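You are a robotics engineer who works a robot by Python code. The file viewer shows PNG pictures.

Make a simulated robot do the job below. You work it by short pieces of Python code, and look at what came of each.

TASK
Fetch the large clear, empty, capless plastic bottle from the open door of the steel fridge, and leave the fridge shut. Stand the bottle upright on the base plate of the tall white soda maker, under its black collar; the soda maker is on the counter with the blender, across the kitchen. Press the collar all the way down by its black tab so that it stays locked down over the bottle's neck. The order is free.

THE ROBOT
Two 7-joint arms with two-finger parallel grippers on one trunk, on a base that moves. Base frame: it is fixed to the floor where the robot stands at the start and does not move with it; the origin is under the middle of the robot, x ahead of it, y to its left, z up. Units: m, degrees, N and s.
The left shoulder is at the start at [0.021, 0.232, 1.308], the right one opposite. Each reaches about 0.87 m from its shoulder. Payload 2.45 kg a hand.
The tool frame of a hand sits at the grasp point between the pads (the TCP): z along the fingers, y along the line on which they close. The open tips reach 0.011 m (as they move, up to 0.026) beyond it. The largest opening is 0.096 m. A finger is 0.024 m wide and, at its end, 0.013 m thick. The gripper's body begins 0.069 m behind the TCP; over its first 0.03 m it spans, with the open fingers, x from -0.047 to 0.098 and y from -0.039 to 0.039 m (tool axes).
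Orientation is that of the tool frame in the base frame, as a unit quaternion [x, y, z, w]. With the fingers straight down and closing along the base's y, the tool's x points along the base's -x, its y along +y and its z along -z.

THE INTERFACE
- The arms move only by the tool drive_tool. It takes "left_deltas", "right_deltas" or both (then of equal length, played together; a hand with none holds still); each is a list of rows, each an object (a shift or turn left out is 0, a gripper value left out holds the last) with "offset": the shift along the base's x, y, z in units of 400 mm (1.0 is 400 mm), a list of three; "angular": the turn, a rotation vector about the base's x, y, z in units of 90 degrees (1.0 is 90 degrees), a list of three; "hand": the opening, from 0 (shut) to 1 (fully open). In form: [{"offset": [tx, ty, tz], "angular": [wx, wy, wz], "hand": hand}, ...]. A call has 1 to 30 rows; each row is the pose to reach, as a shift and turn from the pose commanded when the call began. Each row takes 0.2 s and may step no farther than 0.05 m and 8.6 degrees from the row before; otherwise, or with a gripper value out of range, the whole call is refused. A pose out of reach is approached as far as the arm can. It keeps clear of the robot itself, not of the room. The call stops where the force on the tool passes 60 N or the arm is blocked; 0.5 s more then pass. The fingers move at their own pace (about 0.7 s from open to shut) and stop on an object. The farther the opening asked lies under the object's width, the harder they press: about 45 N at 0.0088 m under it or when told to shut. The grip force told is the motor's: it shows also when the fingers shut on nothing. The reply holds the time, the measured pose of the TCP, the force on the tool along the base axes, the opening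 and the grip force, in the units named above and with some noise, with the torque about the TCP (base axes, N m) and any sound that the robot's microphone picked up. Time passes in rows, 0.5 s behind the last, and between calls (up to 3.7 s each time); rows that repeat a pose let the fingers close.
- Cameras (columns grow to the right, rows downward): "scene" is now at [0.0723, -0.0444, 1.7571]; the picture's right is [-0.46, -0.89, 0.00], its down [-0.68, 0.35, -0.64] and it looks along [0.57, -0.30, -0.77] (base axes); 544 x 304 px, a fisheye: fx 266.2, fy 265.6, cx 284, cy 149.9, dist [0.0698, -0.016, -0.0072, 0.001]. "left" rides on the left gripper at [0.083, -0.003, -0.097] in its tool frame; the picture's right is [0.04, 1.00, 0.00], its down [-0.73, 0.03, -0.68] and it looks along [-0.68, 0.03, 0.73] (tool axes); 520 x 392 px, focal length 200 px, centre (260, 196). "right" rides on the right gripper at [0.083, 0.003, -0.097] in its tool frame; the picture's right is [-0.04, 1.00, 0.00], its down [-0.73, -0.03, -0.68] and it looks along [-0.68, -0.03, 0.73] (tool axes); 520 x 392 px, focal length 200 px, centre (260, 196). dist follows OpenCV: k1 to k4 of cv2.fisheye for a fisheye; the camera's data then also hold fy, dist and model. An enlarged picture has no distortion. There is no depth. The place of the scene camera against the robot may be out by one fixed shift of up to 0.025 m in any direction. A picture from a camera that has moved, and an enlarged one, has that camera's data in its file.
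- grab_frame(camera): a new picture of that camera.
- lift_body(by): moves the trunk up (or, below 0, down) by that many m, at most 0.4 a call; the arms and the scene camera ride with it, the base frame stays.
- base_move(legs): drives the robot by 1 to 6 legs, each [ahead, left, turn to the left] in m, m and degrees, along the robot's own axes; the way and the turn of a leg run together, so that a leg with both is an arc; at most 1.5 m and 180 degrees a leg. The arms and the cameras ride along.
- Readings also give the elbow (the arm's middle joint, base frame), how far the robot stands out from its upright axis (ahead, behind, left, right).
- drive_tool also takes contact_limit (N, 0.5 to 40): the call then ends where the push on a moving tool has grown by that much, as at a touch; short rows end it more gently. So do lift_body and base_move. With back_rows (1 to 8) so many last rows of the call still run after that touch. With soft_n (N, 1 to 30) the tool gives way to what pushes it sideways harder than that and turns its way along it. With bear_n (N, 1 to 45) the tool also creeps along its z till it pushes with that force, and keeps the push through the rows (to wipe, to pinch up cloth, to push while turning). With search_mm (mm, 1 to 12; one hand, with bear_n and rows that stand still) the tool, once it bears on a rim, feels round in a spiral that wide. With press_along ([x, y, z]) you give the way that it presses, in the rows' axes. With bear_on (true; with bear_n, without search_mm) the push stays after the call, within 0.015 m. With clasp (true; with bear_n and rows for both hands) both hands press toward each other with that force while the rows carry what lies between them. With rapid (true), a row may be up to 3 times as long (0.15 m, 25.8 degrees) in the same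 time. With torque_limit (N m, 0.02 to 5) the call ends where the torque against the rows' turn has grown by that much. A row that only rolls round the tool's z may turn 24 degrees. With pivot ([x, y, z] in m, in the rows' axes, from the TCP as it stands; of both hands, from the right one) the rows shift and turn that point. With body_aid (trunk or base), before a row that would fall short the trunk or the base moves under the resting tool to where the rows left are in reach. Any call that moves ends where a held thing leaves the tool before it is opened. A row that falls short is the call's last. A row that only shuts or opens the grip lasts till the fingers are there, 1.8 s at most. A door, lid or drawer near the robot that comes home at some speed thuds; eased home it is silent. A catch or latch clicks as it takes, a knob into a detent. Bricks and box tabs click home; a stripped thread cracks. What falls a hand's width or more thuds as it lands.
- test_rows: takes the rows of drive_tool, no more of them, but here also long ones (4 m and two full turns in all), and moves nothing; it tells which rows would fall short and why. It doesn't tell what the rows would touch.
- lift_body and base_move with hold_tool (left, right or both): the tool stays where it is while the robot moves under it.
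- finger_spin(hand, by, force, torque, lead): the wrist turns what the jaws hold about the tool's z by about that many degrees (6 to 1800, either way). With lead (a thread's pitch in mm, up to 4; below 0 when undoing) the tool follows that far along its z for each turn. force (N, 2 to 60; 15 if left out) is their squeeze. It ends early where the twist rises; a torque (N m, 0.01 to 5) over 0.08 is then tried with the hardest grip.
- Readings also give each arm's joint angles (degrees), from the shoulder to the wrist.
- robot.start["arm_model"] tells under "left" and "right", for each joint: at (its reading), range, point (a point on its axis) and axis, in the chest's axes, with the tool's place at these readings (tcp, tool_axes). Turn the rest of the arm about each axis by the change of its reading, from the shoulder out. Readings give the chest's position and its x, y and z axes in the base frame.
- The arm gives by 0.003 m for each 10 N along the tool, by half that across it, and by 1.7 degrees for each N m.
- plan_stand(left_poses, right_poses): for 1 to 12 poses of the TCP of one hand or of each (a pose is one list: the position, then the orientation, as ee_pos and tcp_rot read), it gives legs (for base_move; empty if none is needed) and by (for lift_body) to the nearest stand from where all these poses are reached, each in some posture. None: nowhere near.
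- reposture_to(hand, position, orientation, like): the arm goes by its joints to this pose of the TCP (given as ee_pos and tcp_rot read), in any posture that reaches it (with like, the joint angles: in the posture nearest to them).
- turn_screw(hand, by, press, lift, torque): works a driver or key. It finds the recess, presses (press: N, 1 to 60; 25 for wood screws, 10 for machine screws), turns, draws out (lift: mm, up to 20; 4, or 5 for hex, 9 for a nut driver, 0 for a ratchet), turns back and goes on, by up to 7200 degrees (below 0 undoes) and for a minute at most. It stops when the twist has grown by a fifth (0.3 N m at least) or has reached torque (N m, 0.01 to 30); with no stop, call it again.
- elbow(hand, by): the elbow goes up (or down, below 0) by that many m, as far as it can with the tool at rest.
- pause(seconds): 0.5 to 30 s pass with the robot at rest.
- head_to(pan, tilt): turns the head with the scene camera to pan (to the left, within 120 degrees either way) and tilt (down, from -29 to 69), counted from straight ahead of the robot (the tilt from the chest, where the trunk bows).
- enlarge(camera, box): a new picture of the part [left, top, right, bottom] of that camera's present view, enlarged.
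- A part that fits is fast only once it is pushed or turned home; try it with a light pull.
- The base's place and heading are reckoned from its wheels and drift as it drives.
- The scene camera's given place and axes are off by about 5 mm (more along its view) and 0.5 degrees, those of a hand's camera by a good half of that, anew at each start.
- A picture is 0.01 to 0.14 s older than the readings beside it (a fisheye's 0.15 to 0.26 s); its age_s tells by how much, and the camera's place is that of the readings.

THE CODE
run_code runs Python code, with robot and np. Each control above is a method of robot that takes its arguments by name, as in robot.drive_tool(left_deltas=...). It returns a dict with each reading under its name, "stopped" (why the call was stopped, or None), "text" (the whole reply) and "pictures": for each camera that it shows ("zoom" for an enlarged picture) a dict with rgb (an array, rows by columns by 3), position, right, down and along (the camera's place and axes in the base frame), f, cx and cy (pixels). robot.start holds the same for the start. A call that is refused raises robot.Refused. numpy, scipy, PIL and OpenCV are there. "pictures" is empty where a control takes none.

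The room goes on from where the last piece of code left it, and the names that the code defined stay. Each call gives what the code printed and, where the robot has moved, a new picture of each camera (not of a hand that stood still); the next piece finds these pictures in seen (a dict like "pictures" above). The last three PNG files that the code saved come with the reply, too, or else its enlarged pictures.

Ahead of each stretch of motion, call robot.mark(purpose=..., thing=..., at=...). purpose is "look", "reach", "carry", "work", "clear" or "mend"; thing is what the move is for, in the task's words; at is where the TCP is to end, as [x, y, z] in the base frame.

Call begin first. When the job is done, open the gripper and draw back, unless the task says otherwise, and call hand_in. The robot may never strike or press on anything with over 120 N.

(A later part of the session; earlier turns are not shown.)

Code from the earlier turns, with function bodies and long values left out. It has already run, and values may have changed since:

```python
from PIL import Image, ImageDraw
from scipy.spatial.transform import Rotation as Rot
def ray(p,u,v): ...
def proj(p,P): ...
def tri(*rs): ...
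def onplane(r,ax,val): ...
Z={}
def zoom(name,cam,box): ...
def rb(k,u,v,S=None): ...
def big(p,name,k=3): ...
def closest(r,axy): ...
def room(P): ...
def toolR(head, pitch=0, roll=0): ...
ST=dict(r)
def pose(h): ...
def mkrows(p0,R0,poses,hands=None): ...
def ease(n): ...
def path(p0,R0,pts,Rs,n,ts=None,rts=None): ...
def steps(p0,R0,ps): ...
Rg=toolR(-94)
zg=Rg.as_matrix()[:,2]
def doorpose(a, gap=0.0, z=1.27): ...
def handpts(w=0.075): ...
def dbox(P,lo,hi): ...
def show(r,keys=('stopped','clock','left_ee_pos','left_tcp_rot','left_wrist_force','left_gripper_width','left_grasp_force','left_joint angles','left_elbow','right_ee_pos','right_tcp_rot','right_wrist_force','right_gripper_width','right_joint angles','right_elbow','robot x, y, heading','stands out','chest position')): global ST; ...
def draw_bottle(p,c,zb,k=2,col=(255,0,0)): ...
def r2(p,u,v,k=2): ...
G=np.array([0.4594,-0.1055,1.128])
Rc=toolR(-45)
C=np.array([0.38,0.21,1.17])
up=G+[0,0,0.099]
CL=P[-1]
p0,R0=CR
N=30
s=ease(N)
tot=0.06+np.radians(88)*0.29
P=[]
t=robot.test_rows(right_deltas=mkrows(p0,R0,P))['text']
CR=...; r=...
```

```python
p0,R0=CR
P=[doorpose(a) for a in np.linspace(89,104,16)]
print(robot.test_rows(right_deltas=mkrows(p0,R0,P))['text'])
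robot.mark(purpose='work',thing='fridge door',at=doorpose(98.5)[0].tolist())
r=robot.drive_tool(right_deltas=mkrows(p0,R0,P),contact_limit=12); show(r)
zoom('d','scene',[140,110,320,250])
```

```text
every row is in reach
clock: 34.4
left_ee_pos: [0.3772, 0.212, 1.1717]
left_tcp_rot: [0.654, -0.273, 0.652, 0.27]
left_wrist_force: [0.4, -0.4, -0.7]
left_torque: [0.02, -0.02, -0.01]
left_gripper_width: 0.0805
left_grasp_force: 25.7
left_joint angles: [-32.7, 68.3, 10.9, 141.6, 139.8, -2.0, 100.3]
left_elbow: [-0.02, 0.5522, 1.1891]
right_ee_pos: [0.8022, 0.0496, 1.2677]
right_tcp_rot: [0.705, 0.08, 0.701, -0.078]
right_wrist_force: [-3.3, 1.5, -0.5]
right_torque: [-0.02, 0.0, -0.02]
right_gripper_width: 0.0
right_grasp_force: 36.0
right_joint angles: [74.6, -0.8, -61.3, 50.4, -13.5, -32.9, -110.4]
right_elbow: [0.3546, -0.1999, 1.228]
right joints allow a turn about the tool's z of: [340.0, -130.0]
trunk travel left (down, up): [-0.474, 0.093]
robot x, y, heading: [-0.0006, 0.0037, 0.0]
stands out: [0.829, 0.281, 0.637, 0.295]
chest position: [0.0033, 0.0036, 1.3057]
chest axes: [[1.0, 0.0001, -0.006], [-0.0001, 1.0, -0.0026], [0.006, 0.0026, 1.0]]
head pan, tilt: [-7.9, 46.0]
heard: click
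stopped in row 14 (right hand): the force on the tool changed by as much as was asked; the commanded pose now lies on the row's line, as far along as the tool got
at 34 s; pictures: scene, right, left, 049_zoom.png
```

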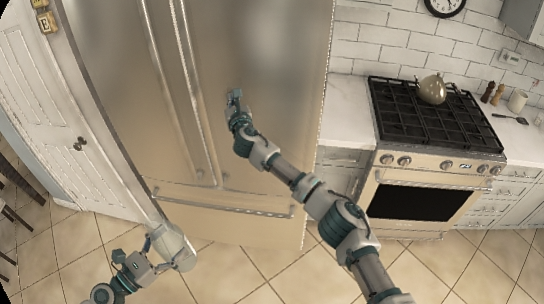

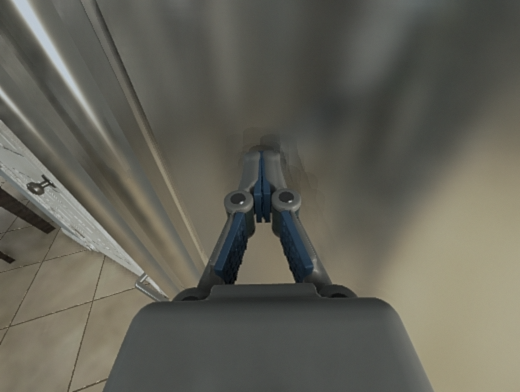

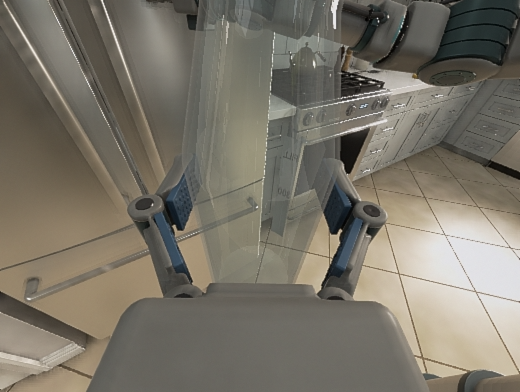

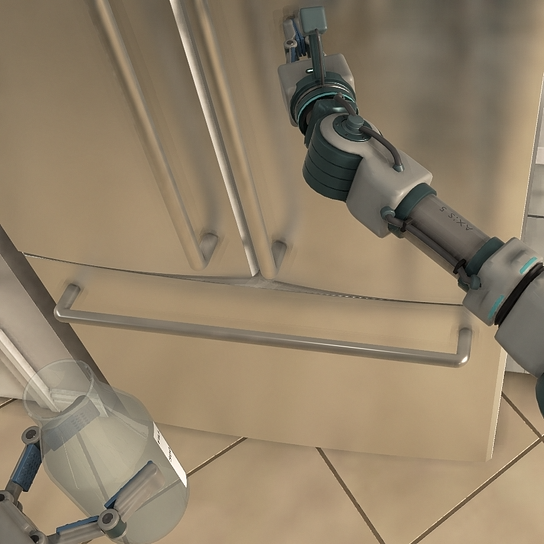

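```python
p0,R0=pose('right')
T=np.array([0.42,-0.13,1.24]); RT=toolR(25,8)
P=path(p0,R0,[p0+[-0.08,0.0,0],T],[RT],16)
print(steps(p0,R0,P),robot.test_rows(right_deltas=mkrows(p0,R0,P))['text'])
robot.mark(purpose='clear',thing='fridge door',at=T.tolist())
r=robot.drive_tool(right_deltas=mkrows(p0,R0,P)); show(r); CR=P[-1]
def sim(x,y,h,legs,n=20):
    out=[]
    for a,l,t in legs:
        for i in range(n):
            hm=np.radians(h+t/n/2); x+=(a*np.cos(hm)-l*np.sin(hm))/n; y+=(a*np.sin(hm)+l*np.cos(hm))/n; h+=t/n; out.append((x,y,h))
    return np.array(out)
legs=[[0.25,-0.45,-35],[0.9,-0.25,-85],[1.2,0,-73.7]]
tr=sim(0,0,13.7,legs)
base=np.array([[.28,.28],[.28,-.28],[-.28,.28],[-.28,-.28],[-.28,0],[0,.28],[0,-.28]]); upper=np.array([[0,.64],[-.08,.6],[.2,.5],[.45,.22],[.45,-.13],[0,-.6]])
for x,y,h in tr[1::4]:
    Rz=Rot.from_euler('z',h,degrees=True).as_matrix()[:2,:2]; B=base@Rz.T+[x,y]; U=upper@Rz.T+[x,y]
    print(np.round([x,y,h],2),'island',round(dbox(B,[-2.62,-.44],[-.385,.6]),2),'fridge',round(dbox(np.r_[B,U],[.72,-.07],[2,.85]),2),'counter',round(dbox(np.r_[B,U],[.87,-3],[2,-.07]),2))
zoom('d','scene',[140,110,320,250])
```

```text
(np.float64(0.038), np.float64(1.12)) right hand would fall short: row 13, 14, 15, 16 (row 13: joint 4 at its end (1 is at the shoulder); short by 0.01 m and 0.0 degrees; the last pose is in reach with the trunk moved by -0.25 m; with body_aid the robot looks for a place from which the rows are in reach)
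clock: 37.6
left_ee_pos: [0.3787, 0.2122, 1.1716]
left_tcp_rot: [0.653, -0.273, 0.651, 0.272]
left_wrist_force: [0.3, 0.6, -1.5]
left_torque: [0.02, -0.02, 0.0]
left_gripper_width: 0.0805
left_grasp_force: 25.5
left_joint angles: [-32.6, 67.8, 11.0, 141.2, 139.8, -2.7, 100.1]
left_elbow: [-0.0225, 0.5526, 1.1872]
right_ee_pos: [0.4631, -0.0838, 1.2451]
right_tcp_rot: [0.732, 0.152, 0.65, -0.135]
right_wrist_force: [0.3, -0.3, 0.3]
right_torque: [-0.03, -0.01, -0.02]
right_gripper_width: 0.0
right_grasp_force: 36.2
right_joint angles: [52.7, 46.7, -59.0, 144.0, 2.5, -68.9, -115.3]
right_elbow: [0.2347, -0.4645, 1.1653]
right hand out of reach, approached as far as the arm can: row 13 (row 13: joint 4 at its end (1 is at the shoulder); short by 0.005 m and 0.0 degrees)
right joints allow a turn about the tool's z of: [200.0, -130.0]
trunk travel left (down, up): [-0.474, 0.093]
robot x, y, heading: [-0.0008, 0.0037, 0.0]
stands out: [0.493, 0.28, 0.634, 0.54]
chest position: [0.0045, 0.0018, 1.3079]
chest axes: [[1.0, -0.0001, -0.0065], [0.0001, 1.0, -0.001], [0.0065, 0.001, 1.0]]
head pan, tilt: [-7.9, 46.0]
[ 0.03 -0.04 10.2 ] island 0.09 fridge 0.22 counter 0.37
[ 0.09 -0.12  3.2 ] island 0.18 fridge 0.19 counter 0.32
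[ 0.14 -0.21 -3.8 ] island 0.23 fridge 0.11 counter 0.27
[  0.18  -0.31 -10.8 ] island 0.26 fridge 0.12 counter 0.21
[  0.21  -0.41 -17.8 ] island 0.28 fridge 0.17 counter 0.17
[  0.29  -0.52 -29.8 ] island 0.34 fridge 0.12 counter 0.08
[  0.4   -0.67 -46.8 ] island 0.44 fridge 0.13 counter 0.0
[  0.46  -0.85 -63.8 ] island 0.54 fridge 0.42 counter 0.0
[  0.46  -1.03 -80.8 ] island 0.64 fridge 0.64 counter 0.0
[  0.42  -1.21 -97.8 ] island 0.72 fridge 0.9 counter 0.0
[   0.33   -1.41 -113.67] island 0.83 fridge 1.1 counter 0.0
[   0.21   -1.61 -128.41] island 0.95 fridge 1.28 counter 0.14
[ 4.0000e-02 -1.7800e+00 -1.4315e+02] island 1.06 fridge 1.46 counter 0.41
[  -0.17   -1.9  -157.89] island 1.15 fridge 1.64 counter 0.68
[  -0.4    -1.96 -172.63] island 1.23 fridge 1.76 counter 0.96
at 38 s; pictures: scene, right, left, 053_zoom.png
```

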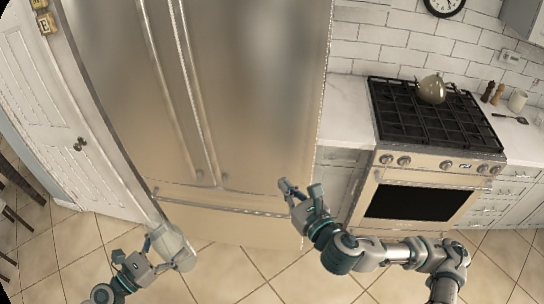

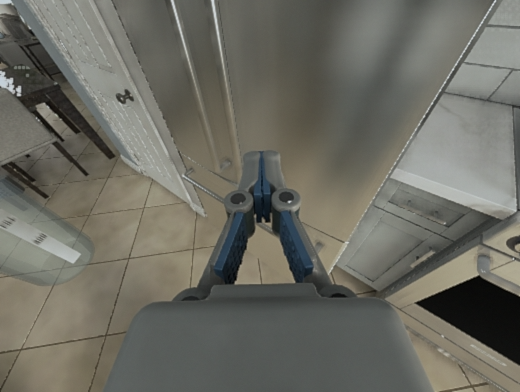

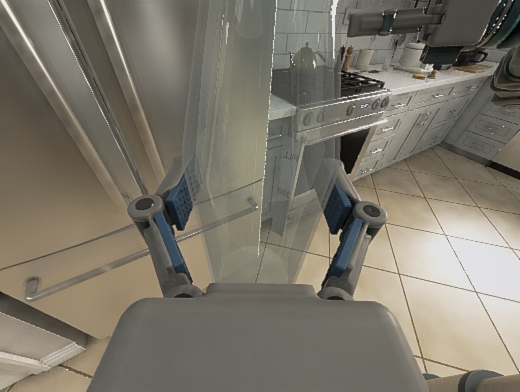

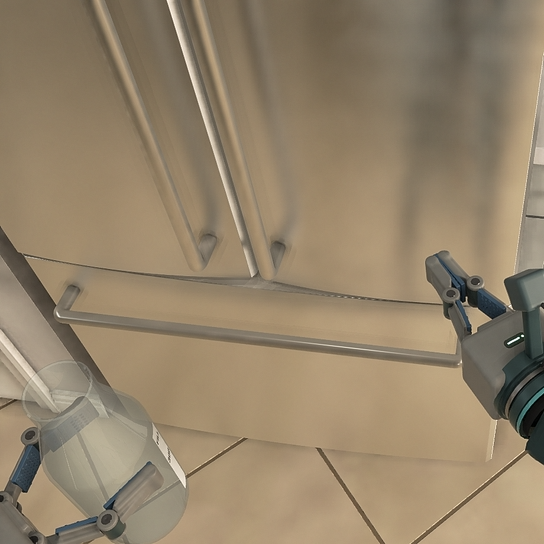

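```python
upper=np.array([[0,.64],[-.08,.6],[.2,.5],[.45,.22],[.5,-.08],[.25,-.54]])
def chk(legs,st=(0,0,13.7)):
    tr=sim(*st,legs)
    for x,y,h in tr[3::4]:
        Rz=Rot.from_euler('z',h,degrees=True).as_matrix()[:2,:2]; B=base@Rz.T+[x,y]; U=upper@Rz.T+[x,y]
        print(np.round([x,y,h],2),'island',round(dbox(B,[-2.62,-.44],[-.385,.6]),2),'fridge',round(dbox(np.r_[B,U],[.72,-.07],[2,.85]),2),'counter',round(dbox(np.r_[B,U],[.87,-3],[2,-.07]),2))
legs=[[0.0,-0.65,-25],[0.35,-0.6,-85],[1.1,0,-83.7]]
chk(legs)
```

```text
[ 0.03 -0.13  8.7 ] island 0.09 fridge 0.2 counter 0.34
[ 0.04 -0.26  3.7 ] island 0.13 fridge 0.25 counter 0.33
[ 0.04 -0.39 -1.3 ] island 0.15 fridge 0.25 counter 0.33
[ 0.03 -0.52 -6.3 ] island 0.15 fridge 0.35 counter 0.35
[ 1.00e-02 -6.40e-01 -1.13e+01] island 0.18 fridge 0.43 counter 0.37
[  0.04  -0.78 -28.3 ] island 0.27 fridge 0.41 counter 0.33
[ 2.00e-02 -9.20e-01 -4.53e+01] island 0.35 fridge 0.47 counter 0.35
[-3.00e-02 -1.05e+00 -6.23e+01] island 0.42 fridge 0.68 counter 0.34
[ -0.12  -1.15 -79.3 ] island 0.48 fridge 0.93 counter 0.36
[ -0.24  -1.22 -96.3 ] island 0.48 fridge 1.12 counter 0.47
[  -0.29   -1.44 -113.04] island 0.63 fridge 1.38 counter 0.58
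[  -0.41   -1.62 -129.78] island 0.79 fridge 1.64 counter 0.77
[  -0.57   -1.77 -146.52] island 0.94 fridge 1.79 counter 1.04
[  -0.77   -1.86 -163.26] island 1.07 fridge 1.95 counter 1.29
[  -0.99   -1.9  -180.  ] island 1.18 fridge 2.1 counter 1.58
at 38 s; pictures: none, as the robot has not moved
```

```python
robot.mark(purpose='carry',thing='bottle',at=[-1.85,-1.7,1.17])
robot.head_to(pan=0,tilt=20)
r=robot.base_move(legs=legs); show(r)
S4=robot.grab_frame(camera='scene')['pictures']['scene']; big(S4,'s4.png')
```

```text
clock: 51.5
left_ee_pos: [-1.8289, -1.5491, 1.1723]
left_tcp_rot: [0.381, 0.597, 0.379, -0.596]
left_wrist_force: [-0.6, 0.0, -1.1]
left_torque: [-0.02, -0.05, 0.01]
left_gripper_width: 0.0805
left_grasp_force: 25.3
left_joint angles: [-32.8, 67.7, 11.1, 141.3, 139.7, -2.7, 100.1]
left_elbow: [-1.5665, -2.005, 1.1883]
right_ee_pos: [-1.81, -1.2415, 1.2467]
right_tcp_rot: [-0.026, 0.749, -0.021, -0.661]
right_wrist_force: [-0.3, 0.1, 0.1]
right_torque: [-0.01, -0.03, 0.0]
right_gripper_width: 0.0
right_grasp_force: 36.2
right_joint angles: [53.0, 46.9, -59.0, 144.1, 3.2, -69.0, -115.5]
right_elbow: [-1.4618, -0.9601, 1.1681]
trunk travel left (down, up): [-0.475, 0.092]
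robot x, y, heading: [-1.402, -1.4761, 160.1]
stands out: [0.492, 0.312, 0.634, 0.54]
chest position: [-1.4061, -1.4784, 1.3074]
chest axes: [[-0.941, 0.3384, -0.0058], [-0.3384, -0.941, -0.001], [-0.0058, 0.001, 1.0]]
head pan, tilt: [0.1, 20.1]
cut short: leg 2, 3
at 51 s; pictures: scene, right, left, s4.png
```

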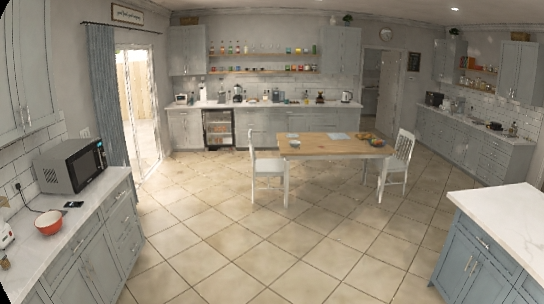

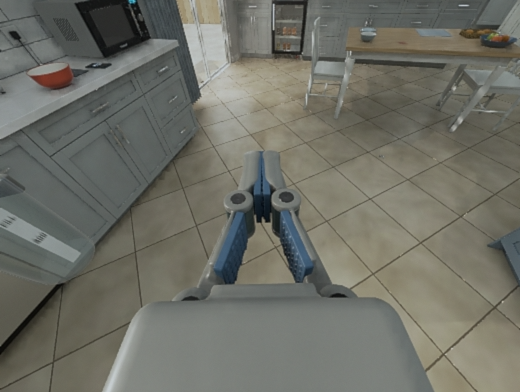

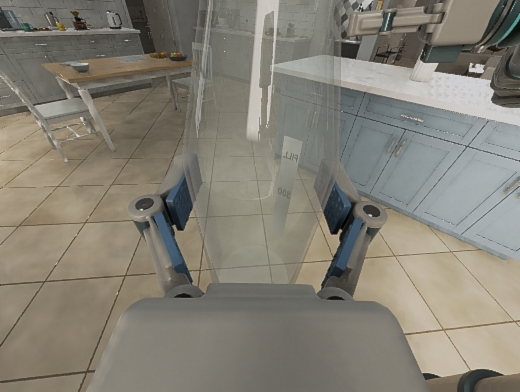

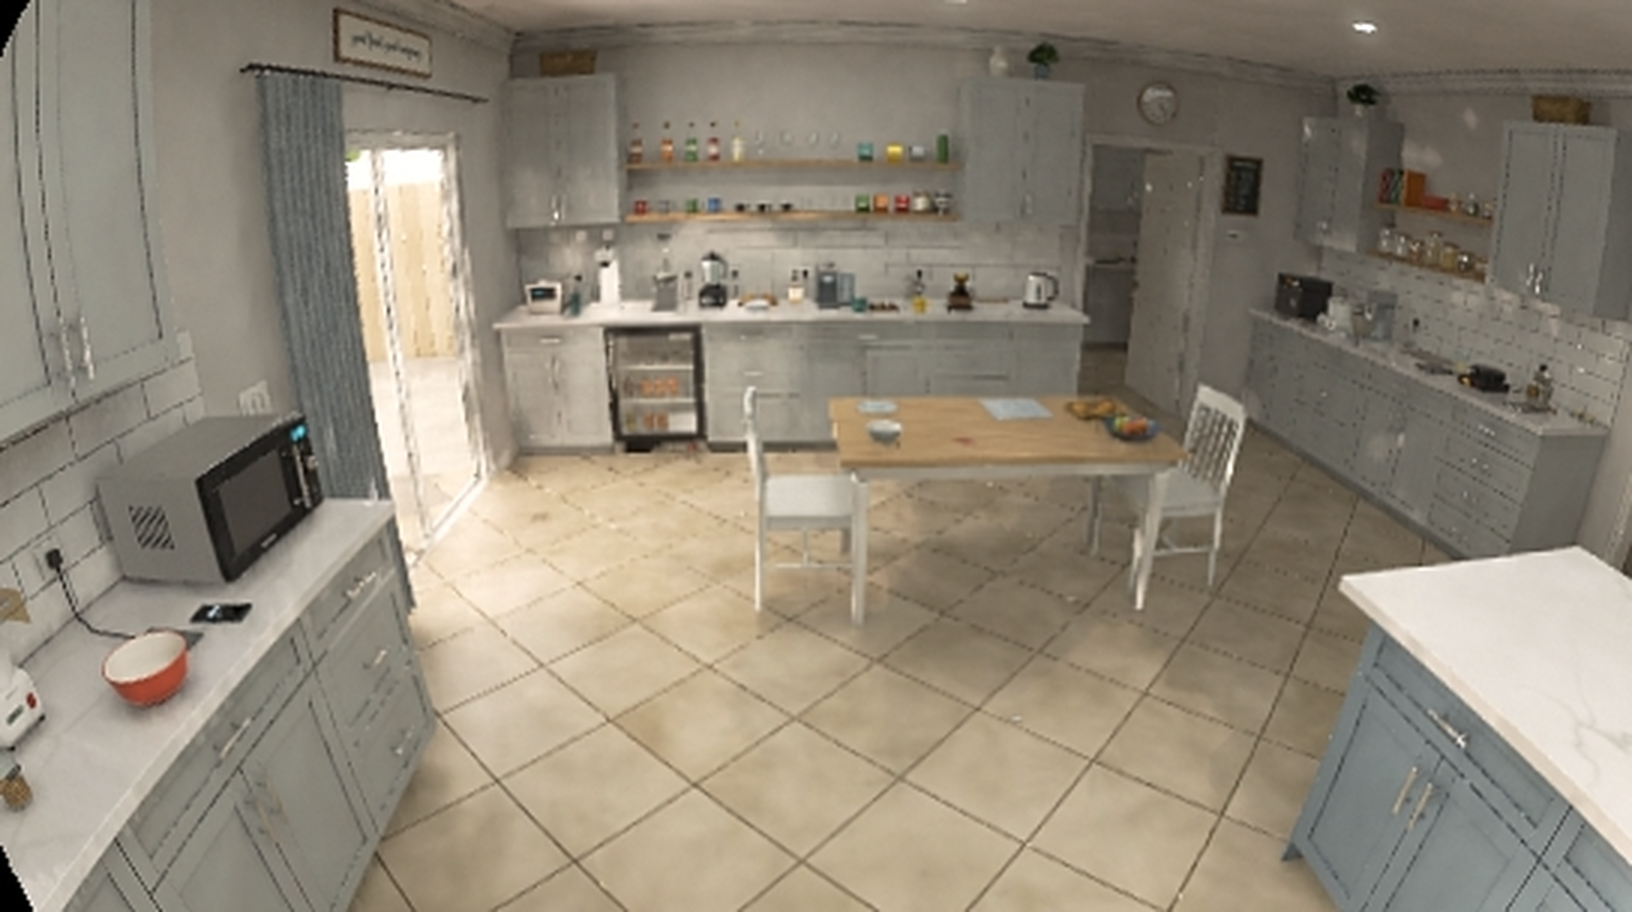

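```python
zoom('e','scene',[170,65,255,125])
def rel(P):
    x,y,h=ST['robot x, y, heading']; Rz=Rot.from_euler('z',-h,degrees=True).as_matrix()[:2,:2]; return (Rz@(np.array(P)[:2]-[x,y])).round(3)
for n,(u,v),z in [('chair leg',(757,610),0),('table leg',(858,625),0),('table corner',(830,398),.76),('table corner near',(840,466),.76),('cab L',(520,452),0),('cab mid',(720,450),0),('ctr L',(495,326),.92),('ctr R',(1088,320),.92),('soda',(608,306),.92),('sinkctr end',(393,502),.92),('sinkctr',(20,900),.92),('curtain',(412,610),0),('door',(490,480),0),('island',(1342,578),.92)]:
    P=onplane(ray(S4,u/3,v/3),2,z); print(n,P,rel(P),room(P))
```

```text
chair leg [-4.405 -0.837  0.   ] [3.041 0.421] [-4.081 -1.856]
table leg [-4.152  -0.4674  0.    ] [ 2.929 -0.012] [-3.923 -1.437]
table corner [-4.8994 -0.3362  0.76  ] [3.677 0.119] [-4.68  -1.487]
table corner near [-4.0588 -0.5743  0.76  ] [2.805 0.056] [-3.807 -1.519]
cab L [-6.8698 -1.9351  0.    ] [4.985 2.293] [-6.216 -3.507]
cab mid [-6.4403 -0.6044 -0.    ] [5.034 0.895] [-6.114 -2.113]
ctr L [-6.6651 -1.9721  0.92  ] [4.78  2.258] [-6.008 -3.495]
ctr R [-5.5016  1.5368  0.92  ] [ 4.88  -1.438] [-5.709  0.19 ]
soda [-7.0334 -1.2313  0.92  ] [5.378 1.687] [-6.542 -2.862]
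sinkctr end [-3.8269 -2.0656  0.92  ] [2.079 1.38 ] [-3.229 -2.913]
sinkctr [-2.3221 -2.5149  0.92  ] [0.512 1.29 ] [-1.66  -2.993]
curtain [-4.8333 -2.3663  0.    ] [2.923 2.005] [-4.135 -3.444]
door [-6.3926 -2.1072  0.    ] [4.478 2.292] [-5.712 -3.561]
island [-2.5346  0.2018  0.92  ] [ 1.636 -1.192] [-2.51  -0.404]
at 51 s; pictures: 059_zoom.png
```

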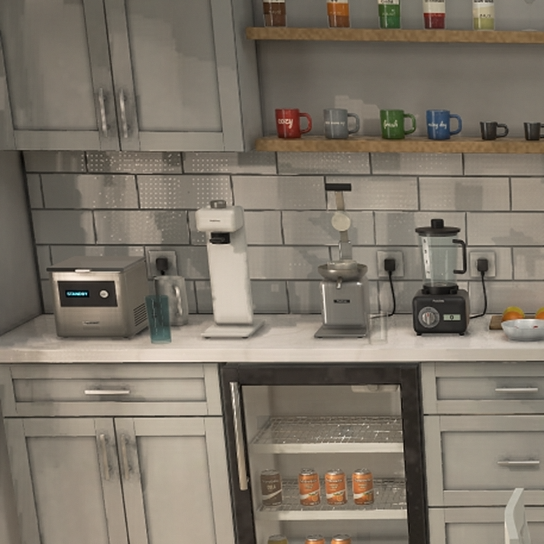

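```python
legs=[[1.4,0,22],[1.4,0,14],[1.35,0,-34.5]]
tr=sim(0,0,0,legs); print(tr[-1], min(np.hypot(tr[:,0]-2.08,tr[:,1]-1.38)), min(np.hypot(tr[:,0]-3.04,tr[:,1]-.45)))
robot.mark(purpose='carry',thing='bottle',at=[-5.9,-1.52,1.17])
r=robot.base_move(legs=legs); show(r)
S5=robot.grab_frame(camera='scene')['pictures']['scene']; big(S5,'s5.png')
```

```text
[3.84648186 1.36998255 1.5       ] 0.6505164467915779 0.6630644816095739
clock: 71.7
left_ee_pos: [-5.8938, -1.7382, 1.1714]
left_tcp_rot: [0.348, 0.617, 0.346, -0.615]
left_wrist_force: [0.1, -0.8, -0.3]
left_torque: [-0.04, 0.0, -0.02]
left_gripper_width: 0.0805
left_grasp_force: 25.3
left_joint angles: [-32.8, 67.7, 11.1, 141.3, 139.7, -2.7, 100.1]
left_elbow: [-5.5868, -2.1592, 1.1869]
right_ee_pos: [-5.9073, -1.4301, 1.2456]
right_tcp_rot: [-0.066, 0.746, -0.057, -0.66]
right_wrist_force: [-0.7, 0.4, 0.0]
right_torque: [-0.01, -0.01, -0.01]
right_gripper_width: 0.0
right_grasp_force: 36.1
right_joint angles: [53.0, 46.9, -59.0, 144.1, 3.2, -69.0, -115.5]
right_elbow: [-5.5914, -1.1138, 1.1678]
trunk travel left (down, up): [-0.475, 0.092]
robot x, y, heading: [-5.4748, -1.624, 166.4]
stands out: [0.492, 0.311, 0.634, 0.54]
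chest position: [-5.4804, -1.621, 1.3072]
chest axes: [[-0.9718, 0.2357, -0.0057], [-0.2357, -0.9718, -0.001], [-0.0058, 0.0003, 1.0]]
head pan, tilt: [0.1, 20.1]
at 72 s; pictures: scene, right, left, s5.png
```

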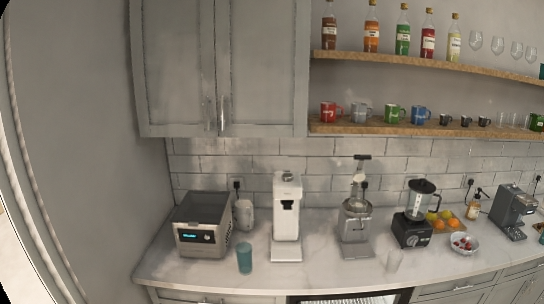

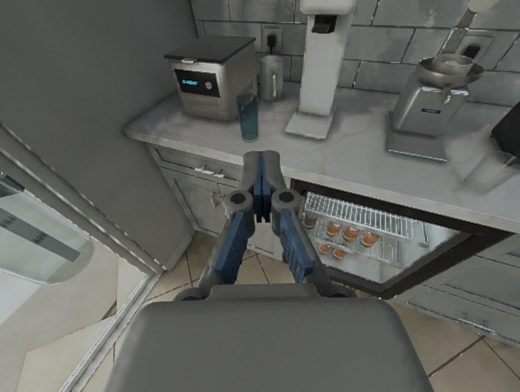

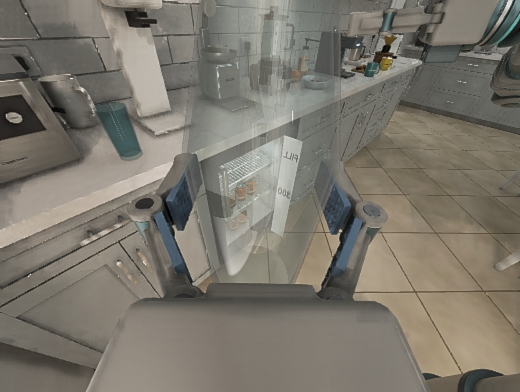

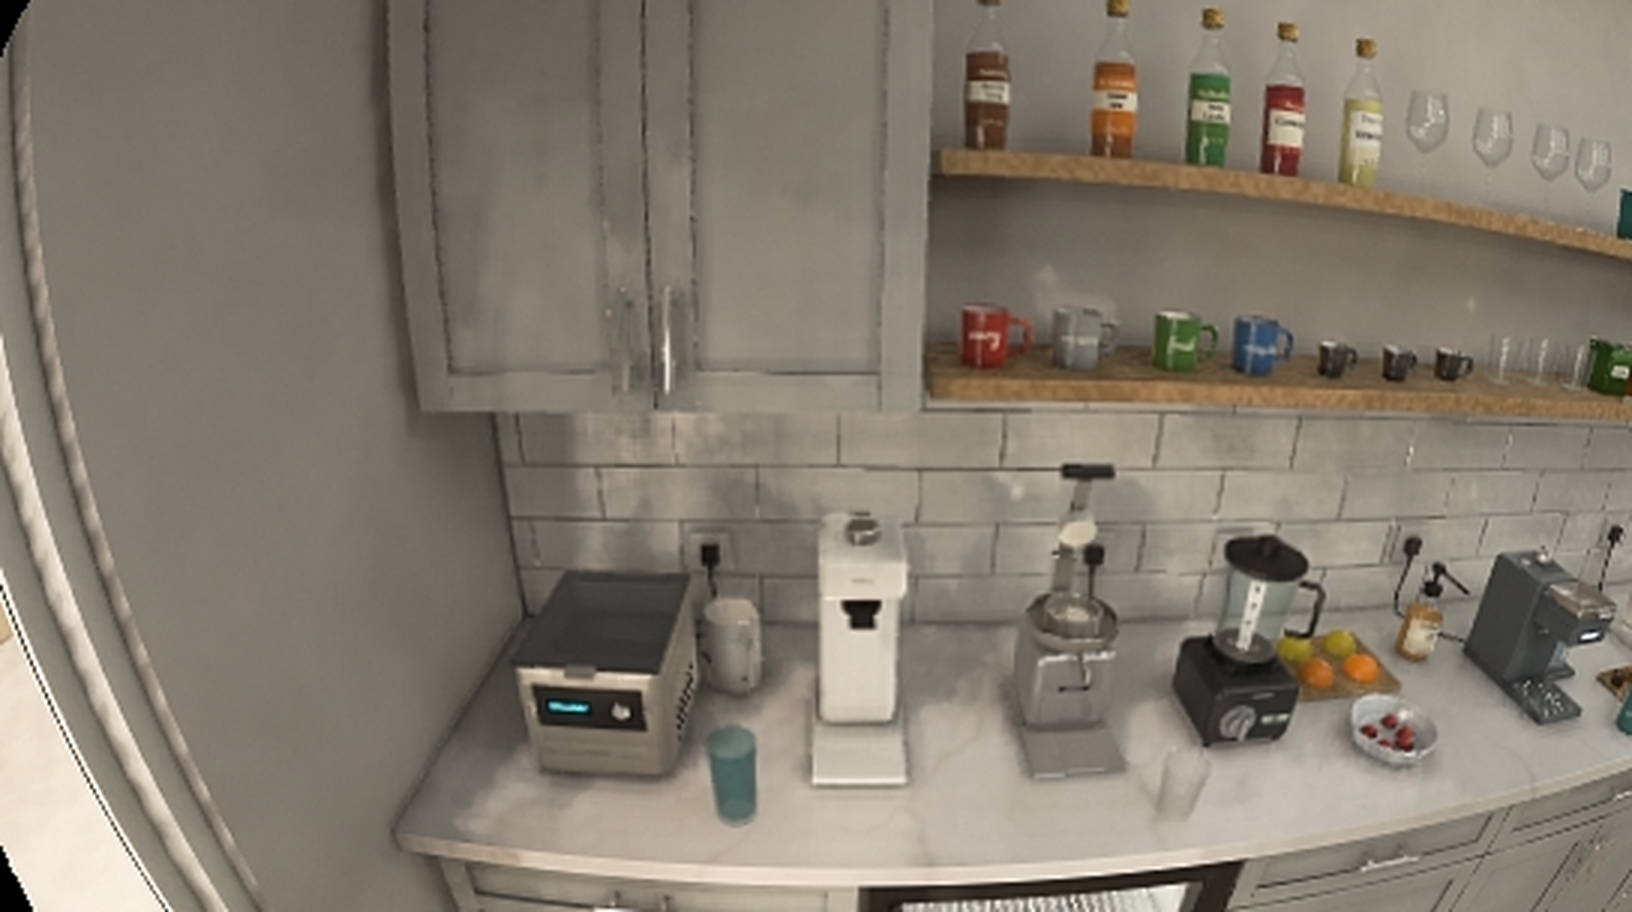

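```python
zoom('s6','scene',[235,165,340,275])
zoom('r6','right',[230,0,410,150])
zoom('l6','left',[55,0,245,165])
def sv(k,s=2): Image.fromarray(Z[k]['rgb']).resize((Z[k]['rgb'].shape[1]*s,Z[k]['rgb'].shape[0]*s),Image.LANCZOS).save(k+'.png')
for k in ['s6','r6','l6']: sv(k)
```

```text
at 72 s; pictures: s6.png, r6.png, l6.png
```

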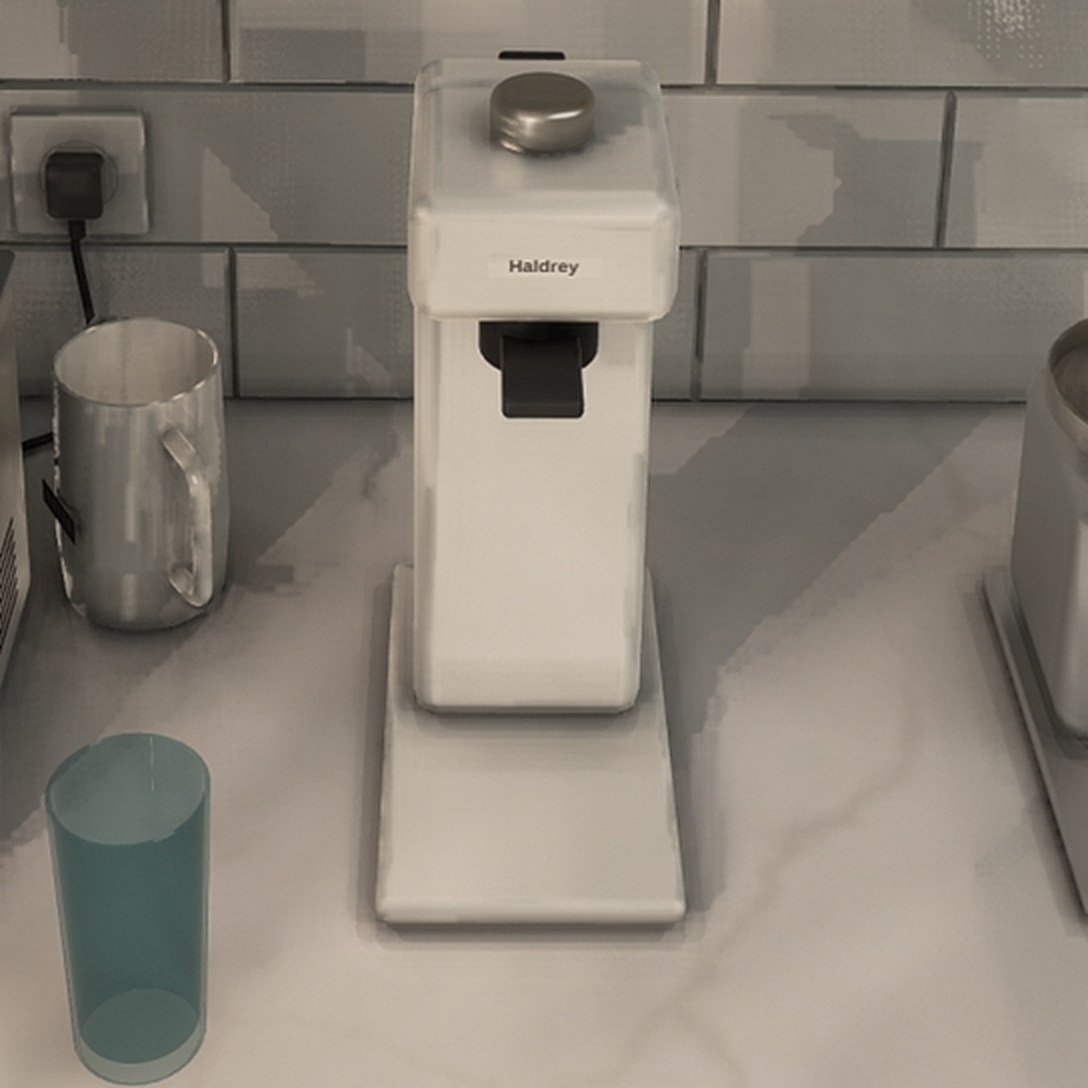

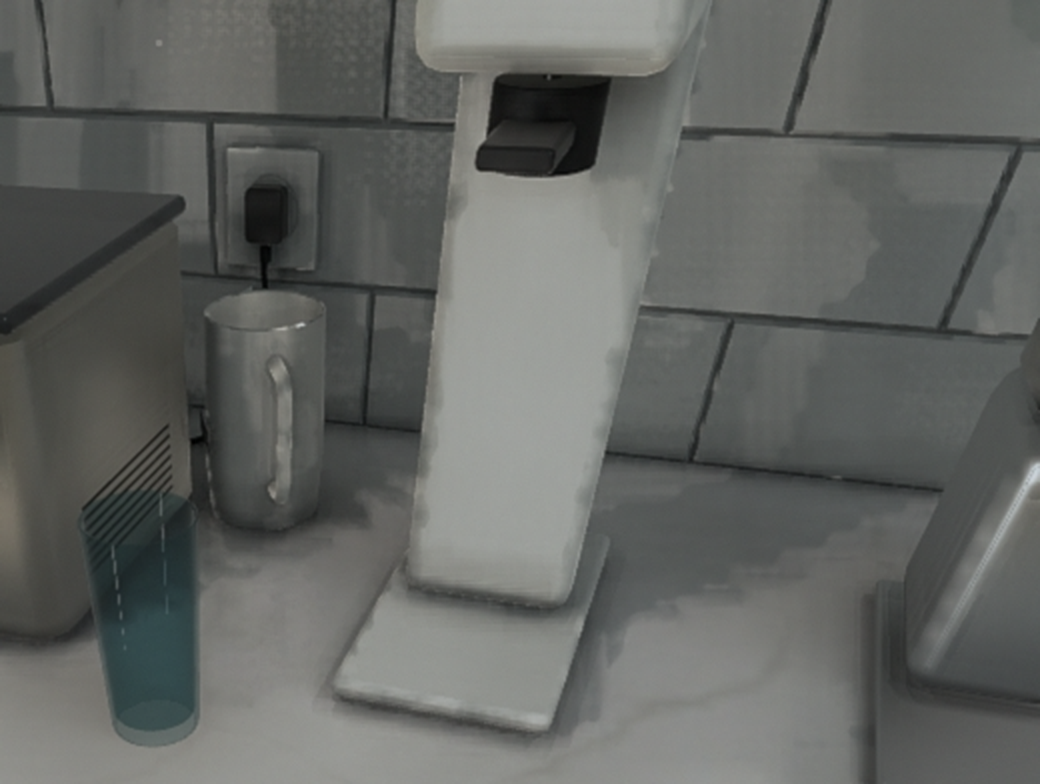

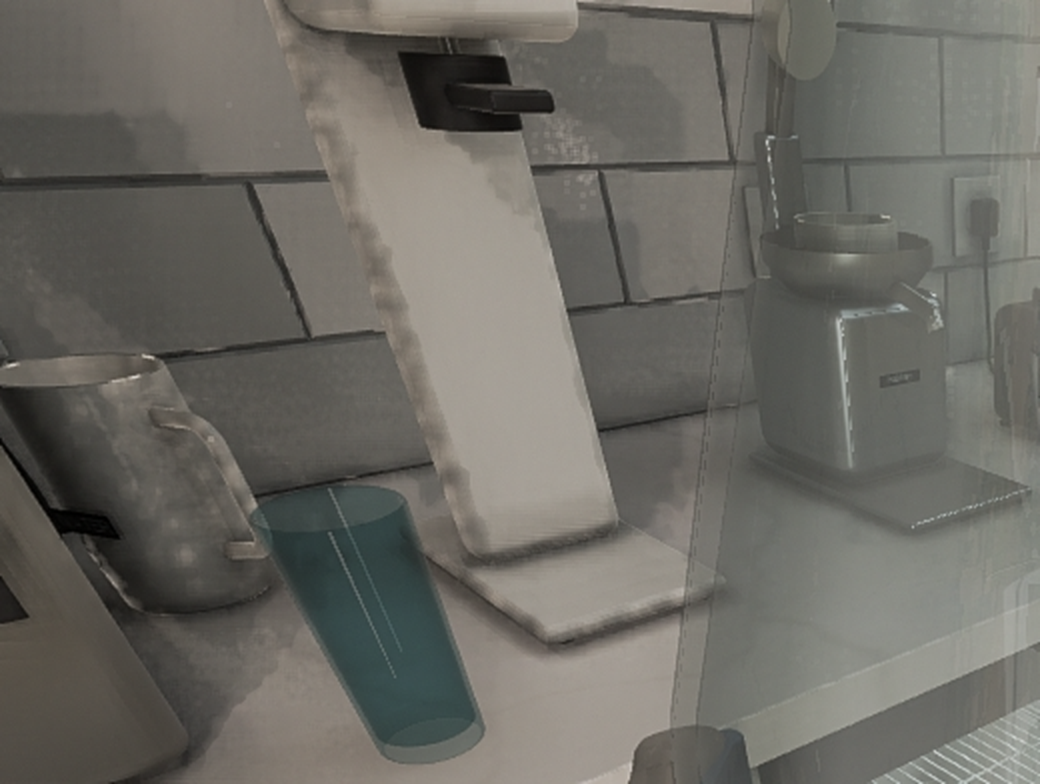

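```python
O=np.array(ST['robot x, y, heading'][:2]+[0]); H0=ST['robot x, y, heading'][2]; RL=Rot.from_euler('z',H0,degrees=True)
def loc(P): return RL.inv().apply(np.array(P)-O).round(4)
def glob(p): return RL.apply(p)+O
def T3(n,**kw):
    P,e=tri(*[r2(Z[k],*uv) for k,uv in kw.items()]); print(n,loc(P),e); return P
for n,rr,ll,ss in [('tab FL',(477,150),(492,93),(503,403)),('tab FR',(556,155),(553,91),(584,403)),('plate FL',(335,685),(555,633),(380,905)),('plate FR',(550,720),(724,578),(684,905)),('tumbler base',(155,728),(432,746),(142,1040)),('tumbler top',(140,513),(328,510),(129,789)),('collar top',(551,80),(453,54),None),('collar bot',(541,165),(472,126),None),('column FL',(412,585),(478,558),(420,705)),('column FR',(570,603),(618,525),(635,705)),('tab root top L',(503,121),(455,84),(501,340))]:
    T3(n,r6=rr,l6=ll)
    if ss: T3('    +scene',r6=rr,l6=ll,s6=ss)
for u,v in [(395,832),(860,868),(1400,822)]: print('counter edge',loc(onplane(ray(S5,u/3,v/3),2,0.92)))
for u,v in [(425,410),(920,408)]: print('upper cab',[loc(onplane(ray(S5,u/3,v/3),2,z)) for z in (1.40,1.45,1.5)])
print([ (k,loc(Z[k]['position'])) for k in ['r6','l6','s6']])
```

```text
tab FL [0.9952 0.0071 1.2283] [0.0004, 0.0004]
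    +scene [1.0088 0.0046 1.2291] [0.0059, 0.0033, 0.0055]
tab FR [ 0.9981 -0.0279  1.2283] [0.0007, 0.0007]
    +scene [ 1.0103 -0.0307  1.2289] [0.0056, 0.0023, 0.0048]
plate FL [1.0048 0.0608 0.9383] [0.0005, 0.0005]
    +scene [1.0212 0.0608 0.9346] [0.0066, 0.0061, 0.0095]
plate FR [ 1.0185 -0.0835  0.9353] [0.0004, 0.0004]
    +scene [ 1.0294 -0.0855  0.9325] [0.0042, 0.0037, 0.0057]
tumbler base [0.9473 0.1727 0.9164] [0.0013, 0.0013]
    +scene [0.9613 0.1724 0.9128] [0.0085, 0.0026, 0.0097]
tumbler top [0.9486 0.1709 1.0623] [0.0006, 0.0006]
    +scene [0.9605 0.1703 1.0609] [0.0065, 0.0031, 0.0074]
collar top [ 1.0727 -0.0078  1.2417] [0.0004, 0.0004]
collar bot [ 1.0768 -0.0087  1.2094] [0.0004, 0.0004]
column FL [1.1559 0.0505 0.9411] [0.0021, 0.0021]
    +scene [1.1682 0.0492 0.9381] [0.0059, 0.0014, 0.0049]
column FR [ 1.1611 -0.0679  0.9413] [0.001, 0.001]
    +scene [ 1.1689 -0.0688  0.9395] [0.0019, 0.0031, 0.0032]
tab root top L [1.0438 0.0068 1.2303] [0.0008, 0.0008]
    +scene [1.0575 0.0049 1.231 ] [0.0052, 0.0037, 0.005]
counter edge [0.864  0.6891 0.92  ]
counter edge [ 0.8663 -0.0121  0.92  ]
counter edge [ 0.8527 -0.8595  0.92  ]
upper cab [array([1.4555, 0.8167, 1.4   ]), array([1.2932, 0.7182, 1.45  ]), array([1.1309, 0.6197, 1.5   ])]
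upper cab [array([ 1.452 , -0.1198,  1.4   ]), array([ 1.2902, -0.1055,  1.45  ]), array([ 1.1283, -0.0912,  1.5   ])]
[('r6', array([ 0.3873, -0.125 ,  1.3396])), ('l6', array([0.3144, 0.2796, 1.2556])), ('s6', array([ 1.085e-01, -9.000e-04,  1.815e+00]))]
at 72 s; pictures: none, as the robot has not moved
```

```python
robot.mark(purpose='carry',thing='bottle',at=glob([0.80,0.06,1.17]).tolist())
r=robot.base_move(legs=[[0.42,-0.15,0]]); show(r)
robot.head_to(pan=13,tilt=44)
zoom('s7','scene',[215,70,355,240])
g=robot.grab_frame(camera='right')['pictures']['right']; q=proj(g,glob([1.06,-0.01,1.21])); print(q)
zoom('r7','right',[int(q[0]-45),max(0,int(q[1]-35)),int(q[0]+45),max(0,int(q[1]-35))+68])
g=robot.grab_frame(camera='left')['pictures']['left']; q=proj(g,glob([1.06,-0.01,1.21])); print(q)
zoom('l7','left',[int(q[0]-55),max(0,int(q[1]-40)),int(q[0]+55),max(0,int(q[1]-40))+82])
for k in ['s7','r7','l7']: sv(k)
```

```text
clock: 75.0
left_ee_pos: [-6.2564, -1.5094, 1.1712]
left_tcp_rot: [0.342, 0.62, 0.34, -0.619]
left_wrist_force: [-0.2, 0.5, -1.6]
left_torque: [-0.02, 0.03, 0.02]
left_gripper_width: 0.0805
left_grasp_force: 25.0
left_joint angles: [-32.7, 67.8, 11.0, 141.2, 139.7, -2.7, 100.1]
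left_elbow: [-5.9403, -1.9293, 1.1891]
right_ee_pos: [-6.2784, -1.2018, 1.2459]
right_tcp_rot: [-0.073, 0.746, -0.063, -0.659]
right_wrist_force: [-0.7, 0.3, 0.5]
right_torque: [0.01, 0.03, -0.03]
right_gripper_width: 0.0
right_grasp_force: 36.1
right_joint angles: [53.0, 46.9, -59.0, 144.0, 3.2, -68.9, -115.5]
right_elbow: [-5.9692, -0.8808, 1.1691]
trunk travel left (down, up): [-0.475, 0.092]
robot x, y, heading: [-5.8466, -1.3802, 167.7]
stands out: [0.492, 0.301, 0.634, 0.54]
chest position: [-5.8461, -1.3842, 1.3075]
chest axes: [[-0.9765, 0.2156, -0.006], [-0.2156, -0.9765, -0.001], [-0.0061, 0.0003, 1.0]]
head pan, tilt: [0.1, 20.1]
[187.53274497  88.12057831]
[170.13846553  49.55825036]
at 76 s; pictures: scene, right, left, s7.png, r7.png, l7.png
```

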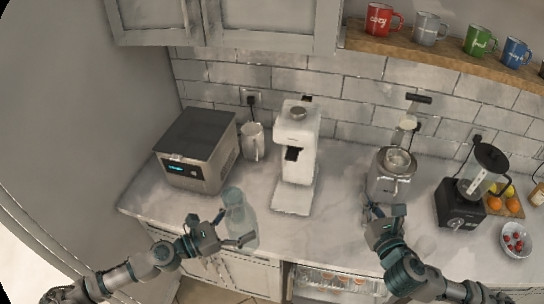

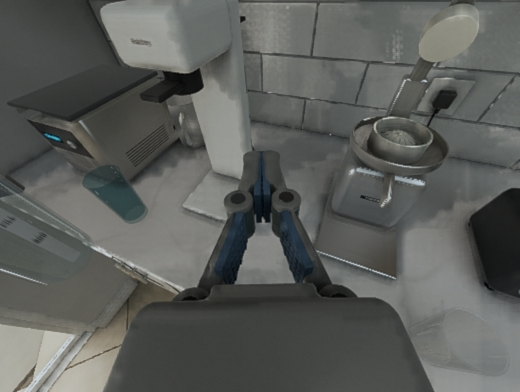

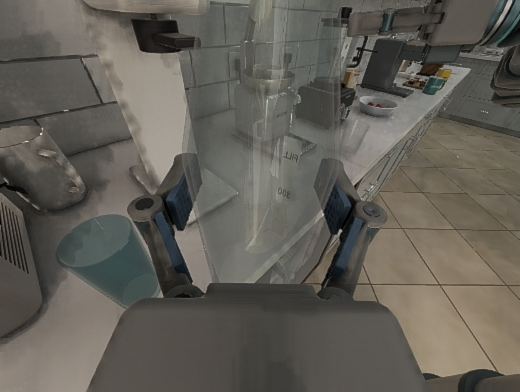

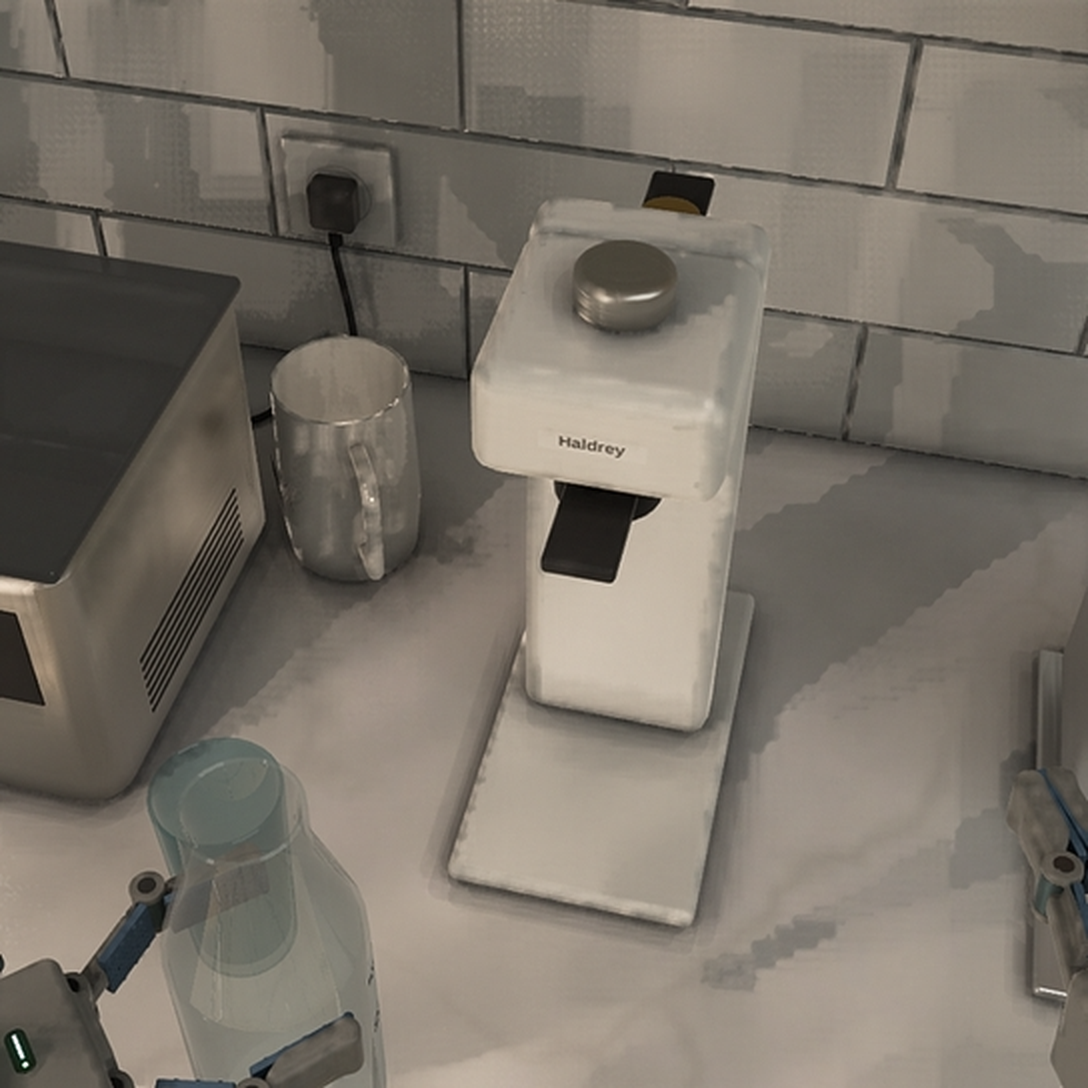

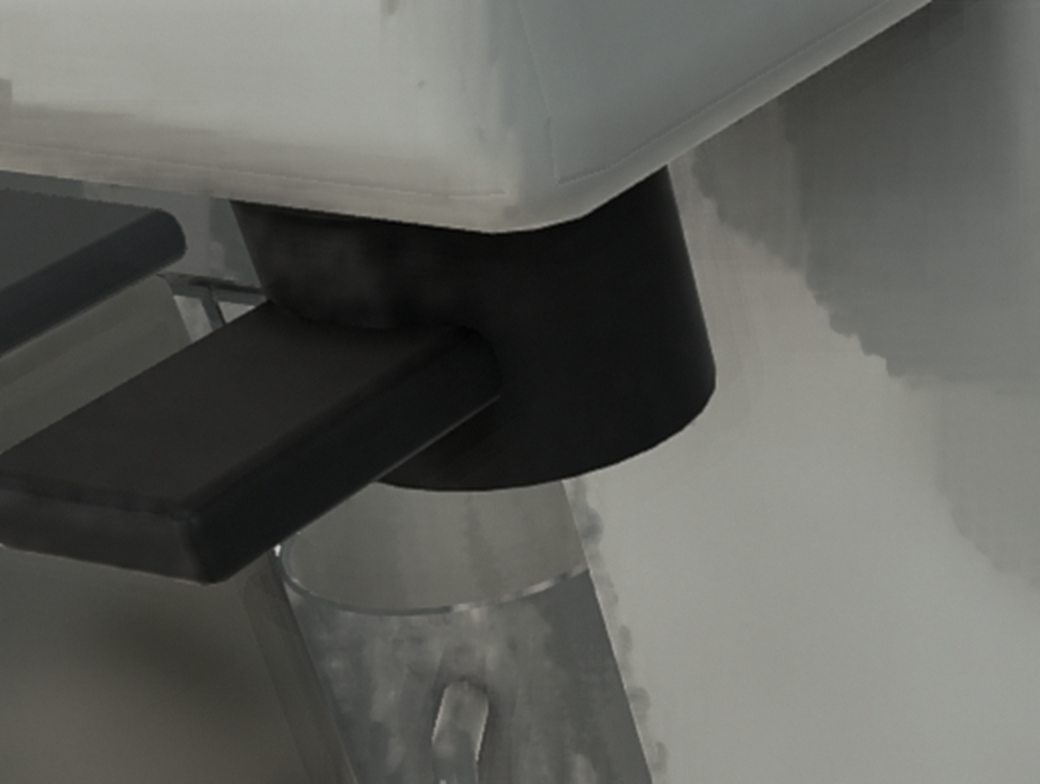

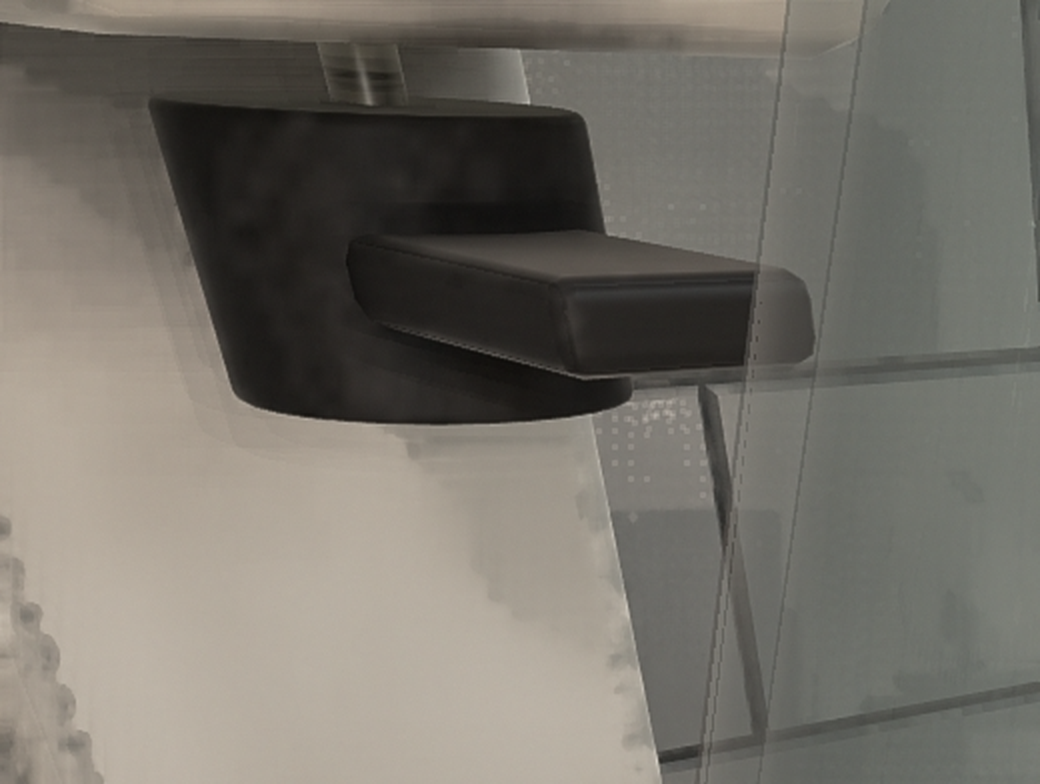

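```python
from scipy.optimize import least_squares
def sd(r,c):
    o,d=r; n=d[:2]/np.linalg.norm(d[:2]); w=np.array(c)-o[:2]; return n[0]*w[1]-n[1]*w[0]
def fitcyl(edges,x0):
    f=lambda x:[abs(sd(r,x[:2]))-x[2] for r in edges]
    s=least_squares(f,x0); return s.x,np.round(s.fun,4)
E=[r2(Z['l7'],*p) for p in [(151,105),(190,245),(232,388),(585,122),(606,230),(633,392)]]+[r2(Z['r7'],*p) for p in [(232,205),(272,298),(667,168),(692,270),(715,370)]]
c,e=fitcyl(E,np.r_[glob([1.06,0.0,0])[:2],.03]); print(c,loc([c[0],c[1],0]),e)
COL=c.copy()
def hitcyl(r,c):
    o,d=r; w=o[:2]-c[:2]; a=d[:2]@d[:2]; b=2*w@d[:2]; cc=w@w-c[2]**2; t=(-b-np.sqrt(b*b-4*a*cc))/(2*a); return o+t*d
print('bottom z L',[hitcyl(r2(Z['l7'],*p),c)[2].round(4) for p in [(300,415),(430,423),(560,418)]],'R',[hitcyl(r2(Z['r7'],*p),c)[2].round(4) for p in [(400,485),(470,491),(600,468)]])
print('top z',hitcyl(r2(Z['l7'],370,113),c)[2])
T3('tab FR top',r7=(188,517),l7=(795,272)); T3('tab FR bot',r7=(208,582),l7=(812,358))
print('tab FL',loc(onplane(r2(Z['l7'],565,365),2,1.2165)))
zoom('r7b','right',[80,0,290,240]); zoom('l7b','left',[60,0,280,240])
for k in ['r7b','l7b']: sv(k)
print(loc(Z['l7']['position']),loc(Z['r7']['position']),loc(ST['left_ee_pos']),loc(ST['right_ee_pos']))
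```

```text
[-6.51302557 -1.37182346  0.02789522] [ 1.0684e+00 -1.0000e-03  0.0000e+00] [-0.0003  0.0001  0.0002 -0.      0.0002 -0.0002  0.0004 -0.0003 -0.
  0.0001 -0.    ]
bottom z L [np.float64(1.2091), np.float64(1.209), np.float64(1.2089)] R [np.float64(1.2061), np.float64(1.2058), np.float64(1.206)]
top z 1.2418297607102373
tab FR top [ 0.9919 -0.0196  1.2271] [0.0023, 0.0023]
tab FR bot [ 0.991  -0.0195  1.2191] [0.0014, 0.0014]
tab FL [ 1.0288 -0.0028  1.2165]
[0.7204 0.1427 1.2557] [ 0.8022 -0.2598  1.3393] [0.7866 0.0724 1.1712] [ 0.8803 -0.2214  1.2459]
at 76 s; pictures: r7b.png, l7b.png
```

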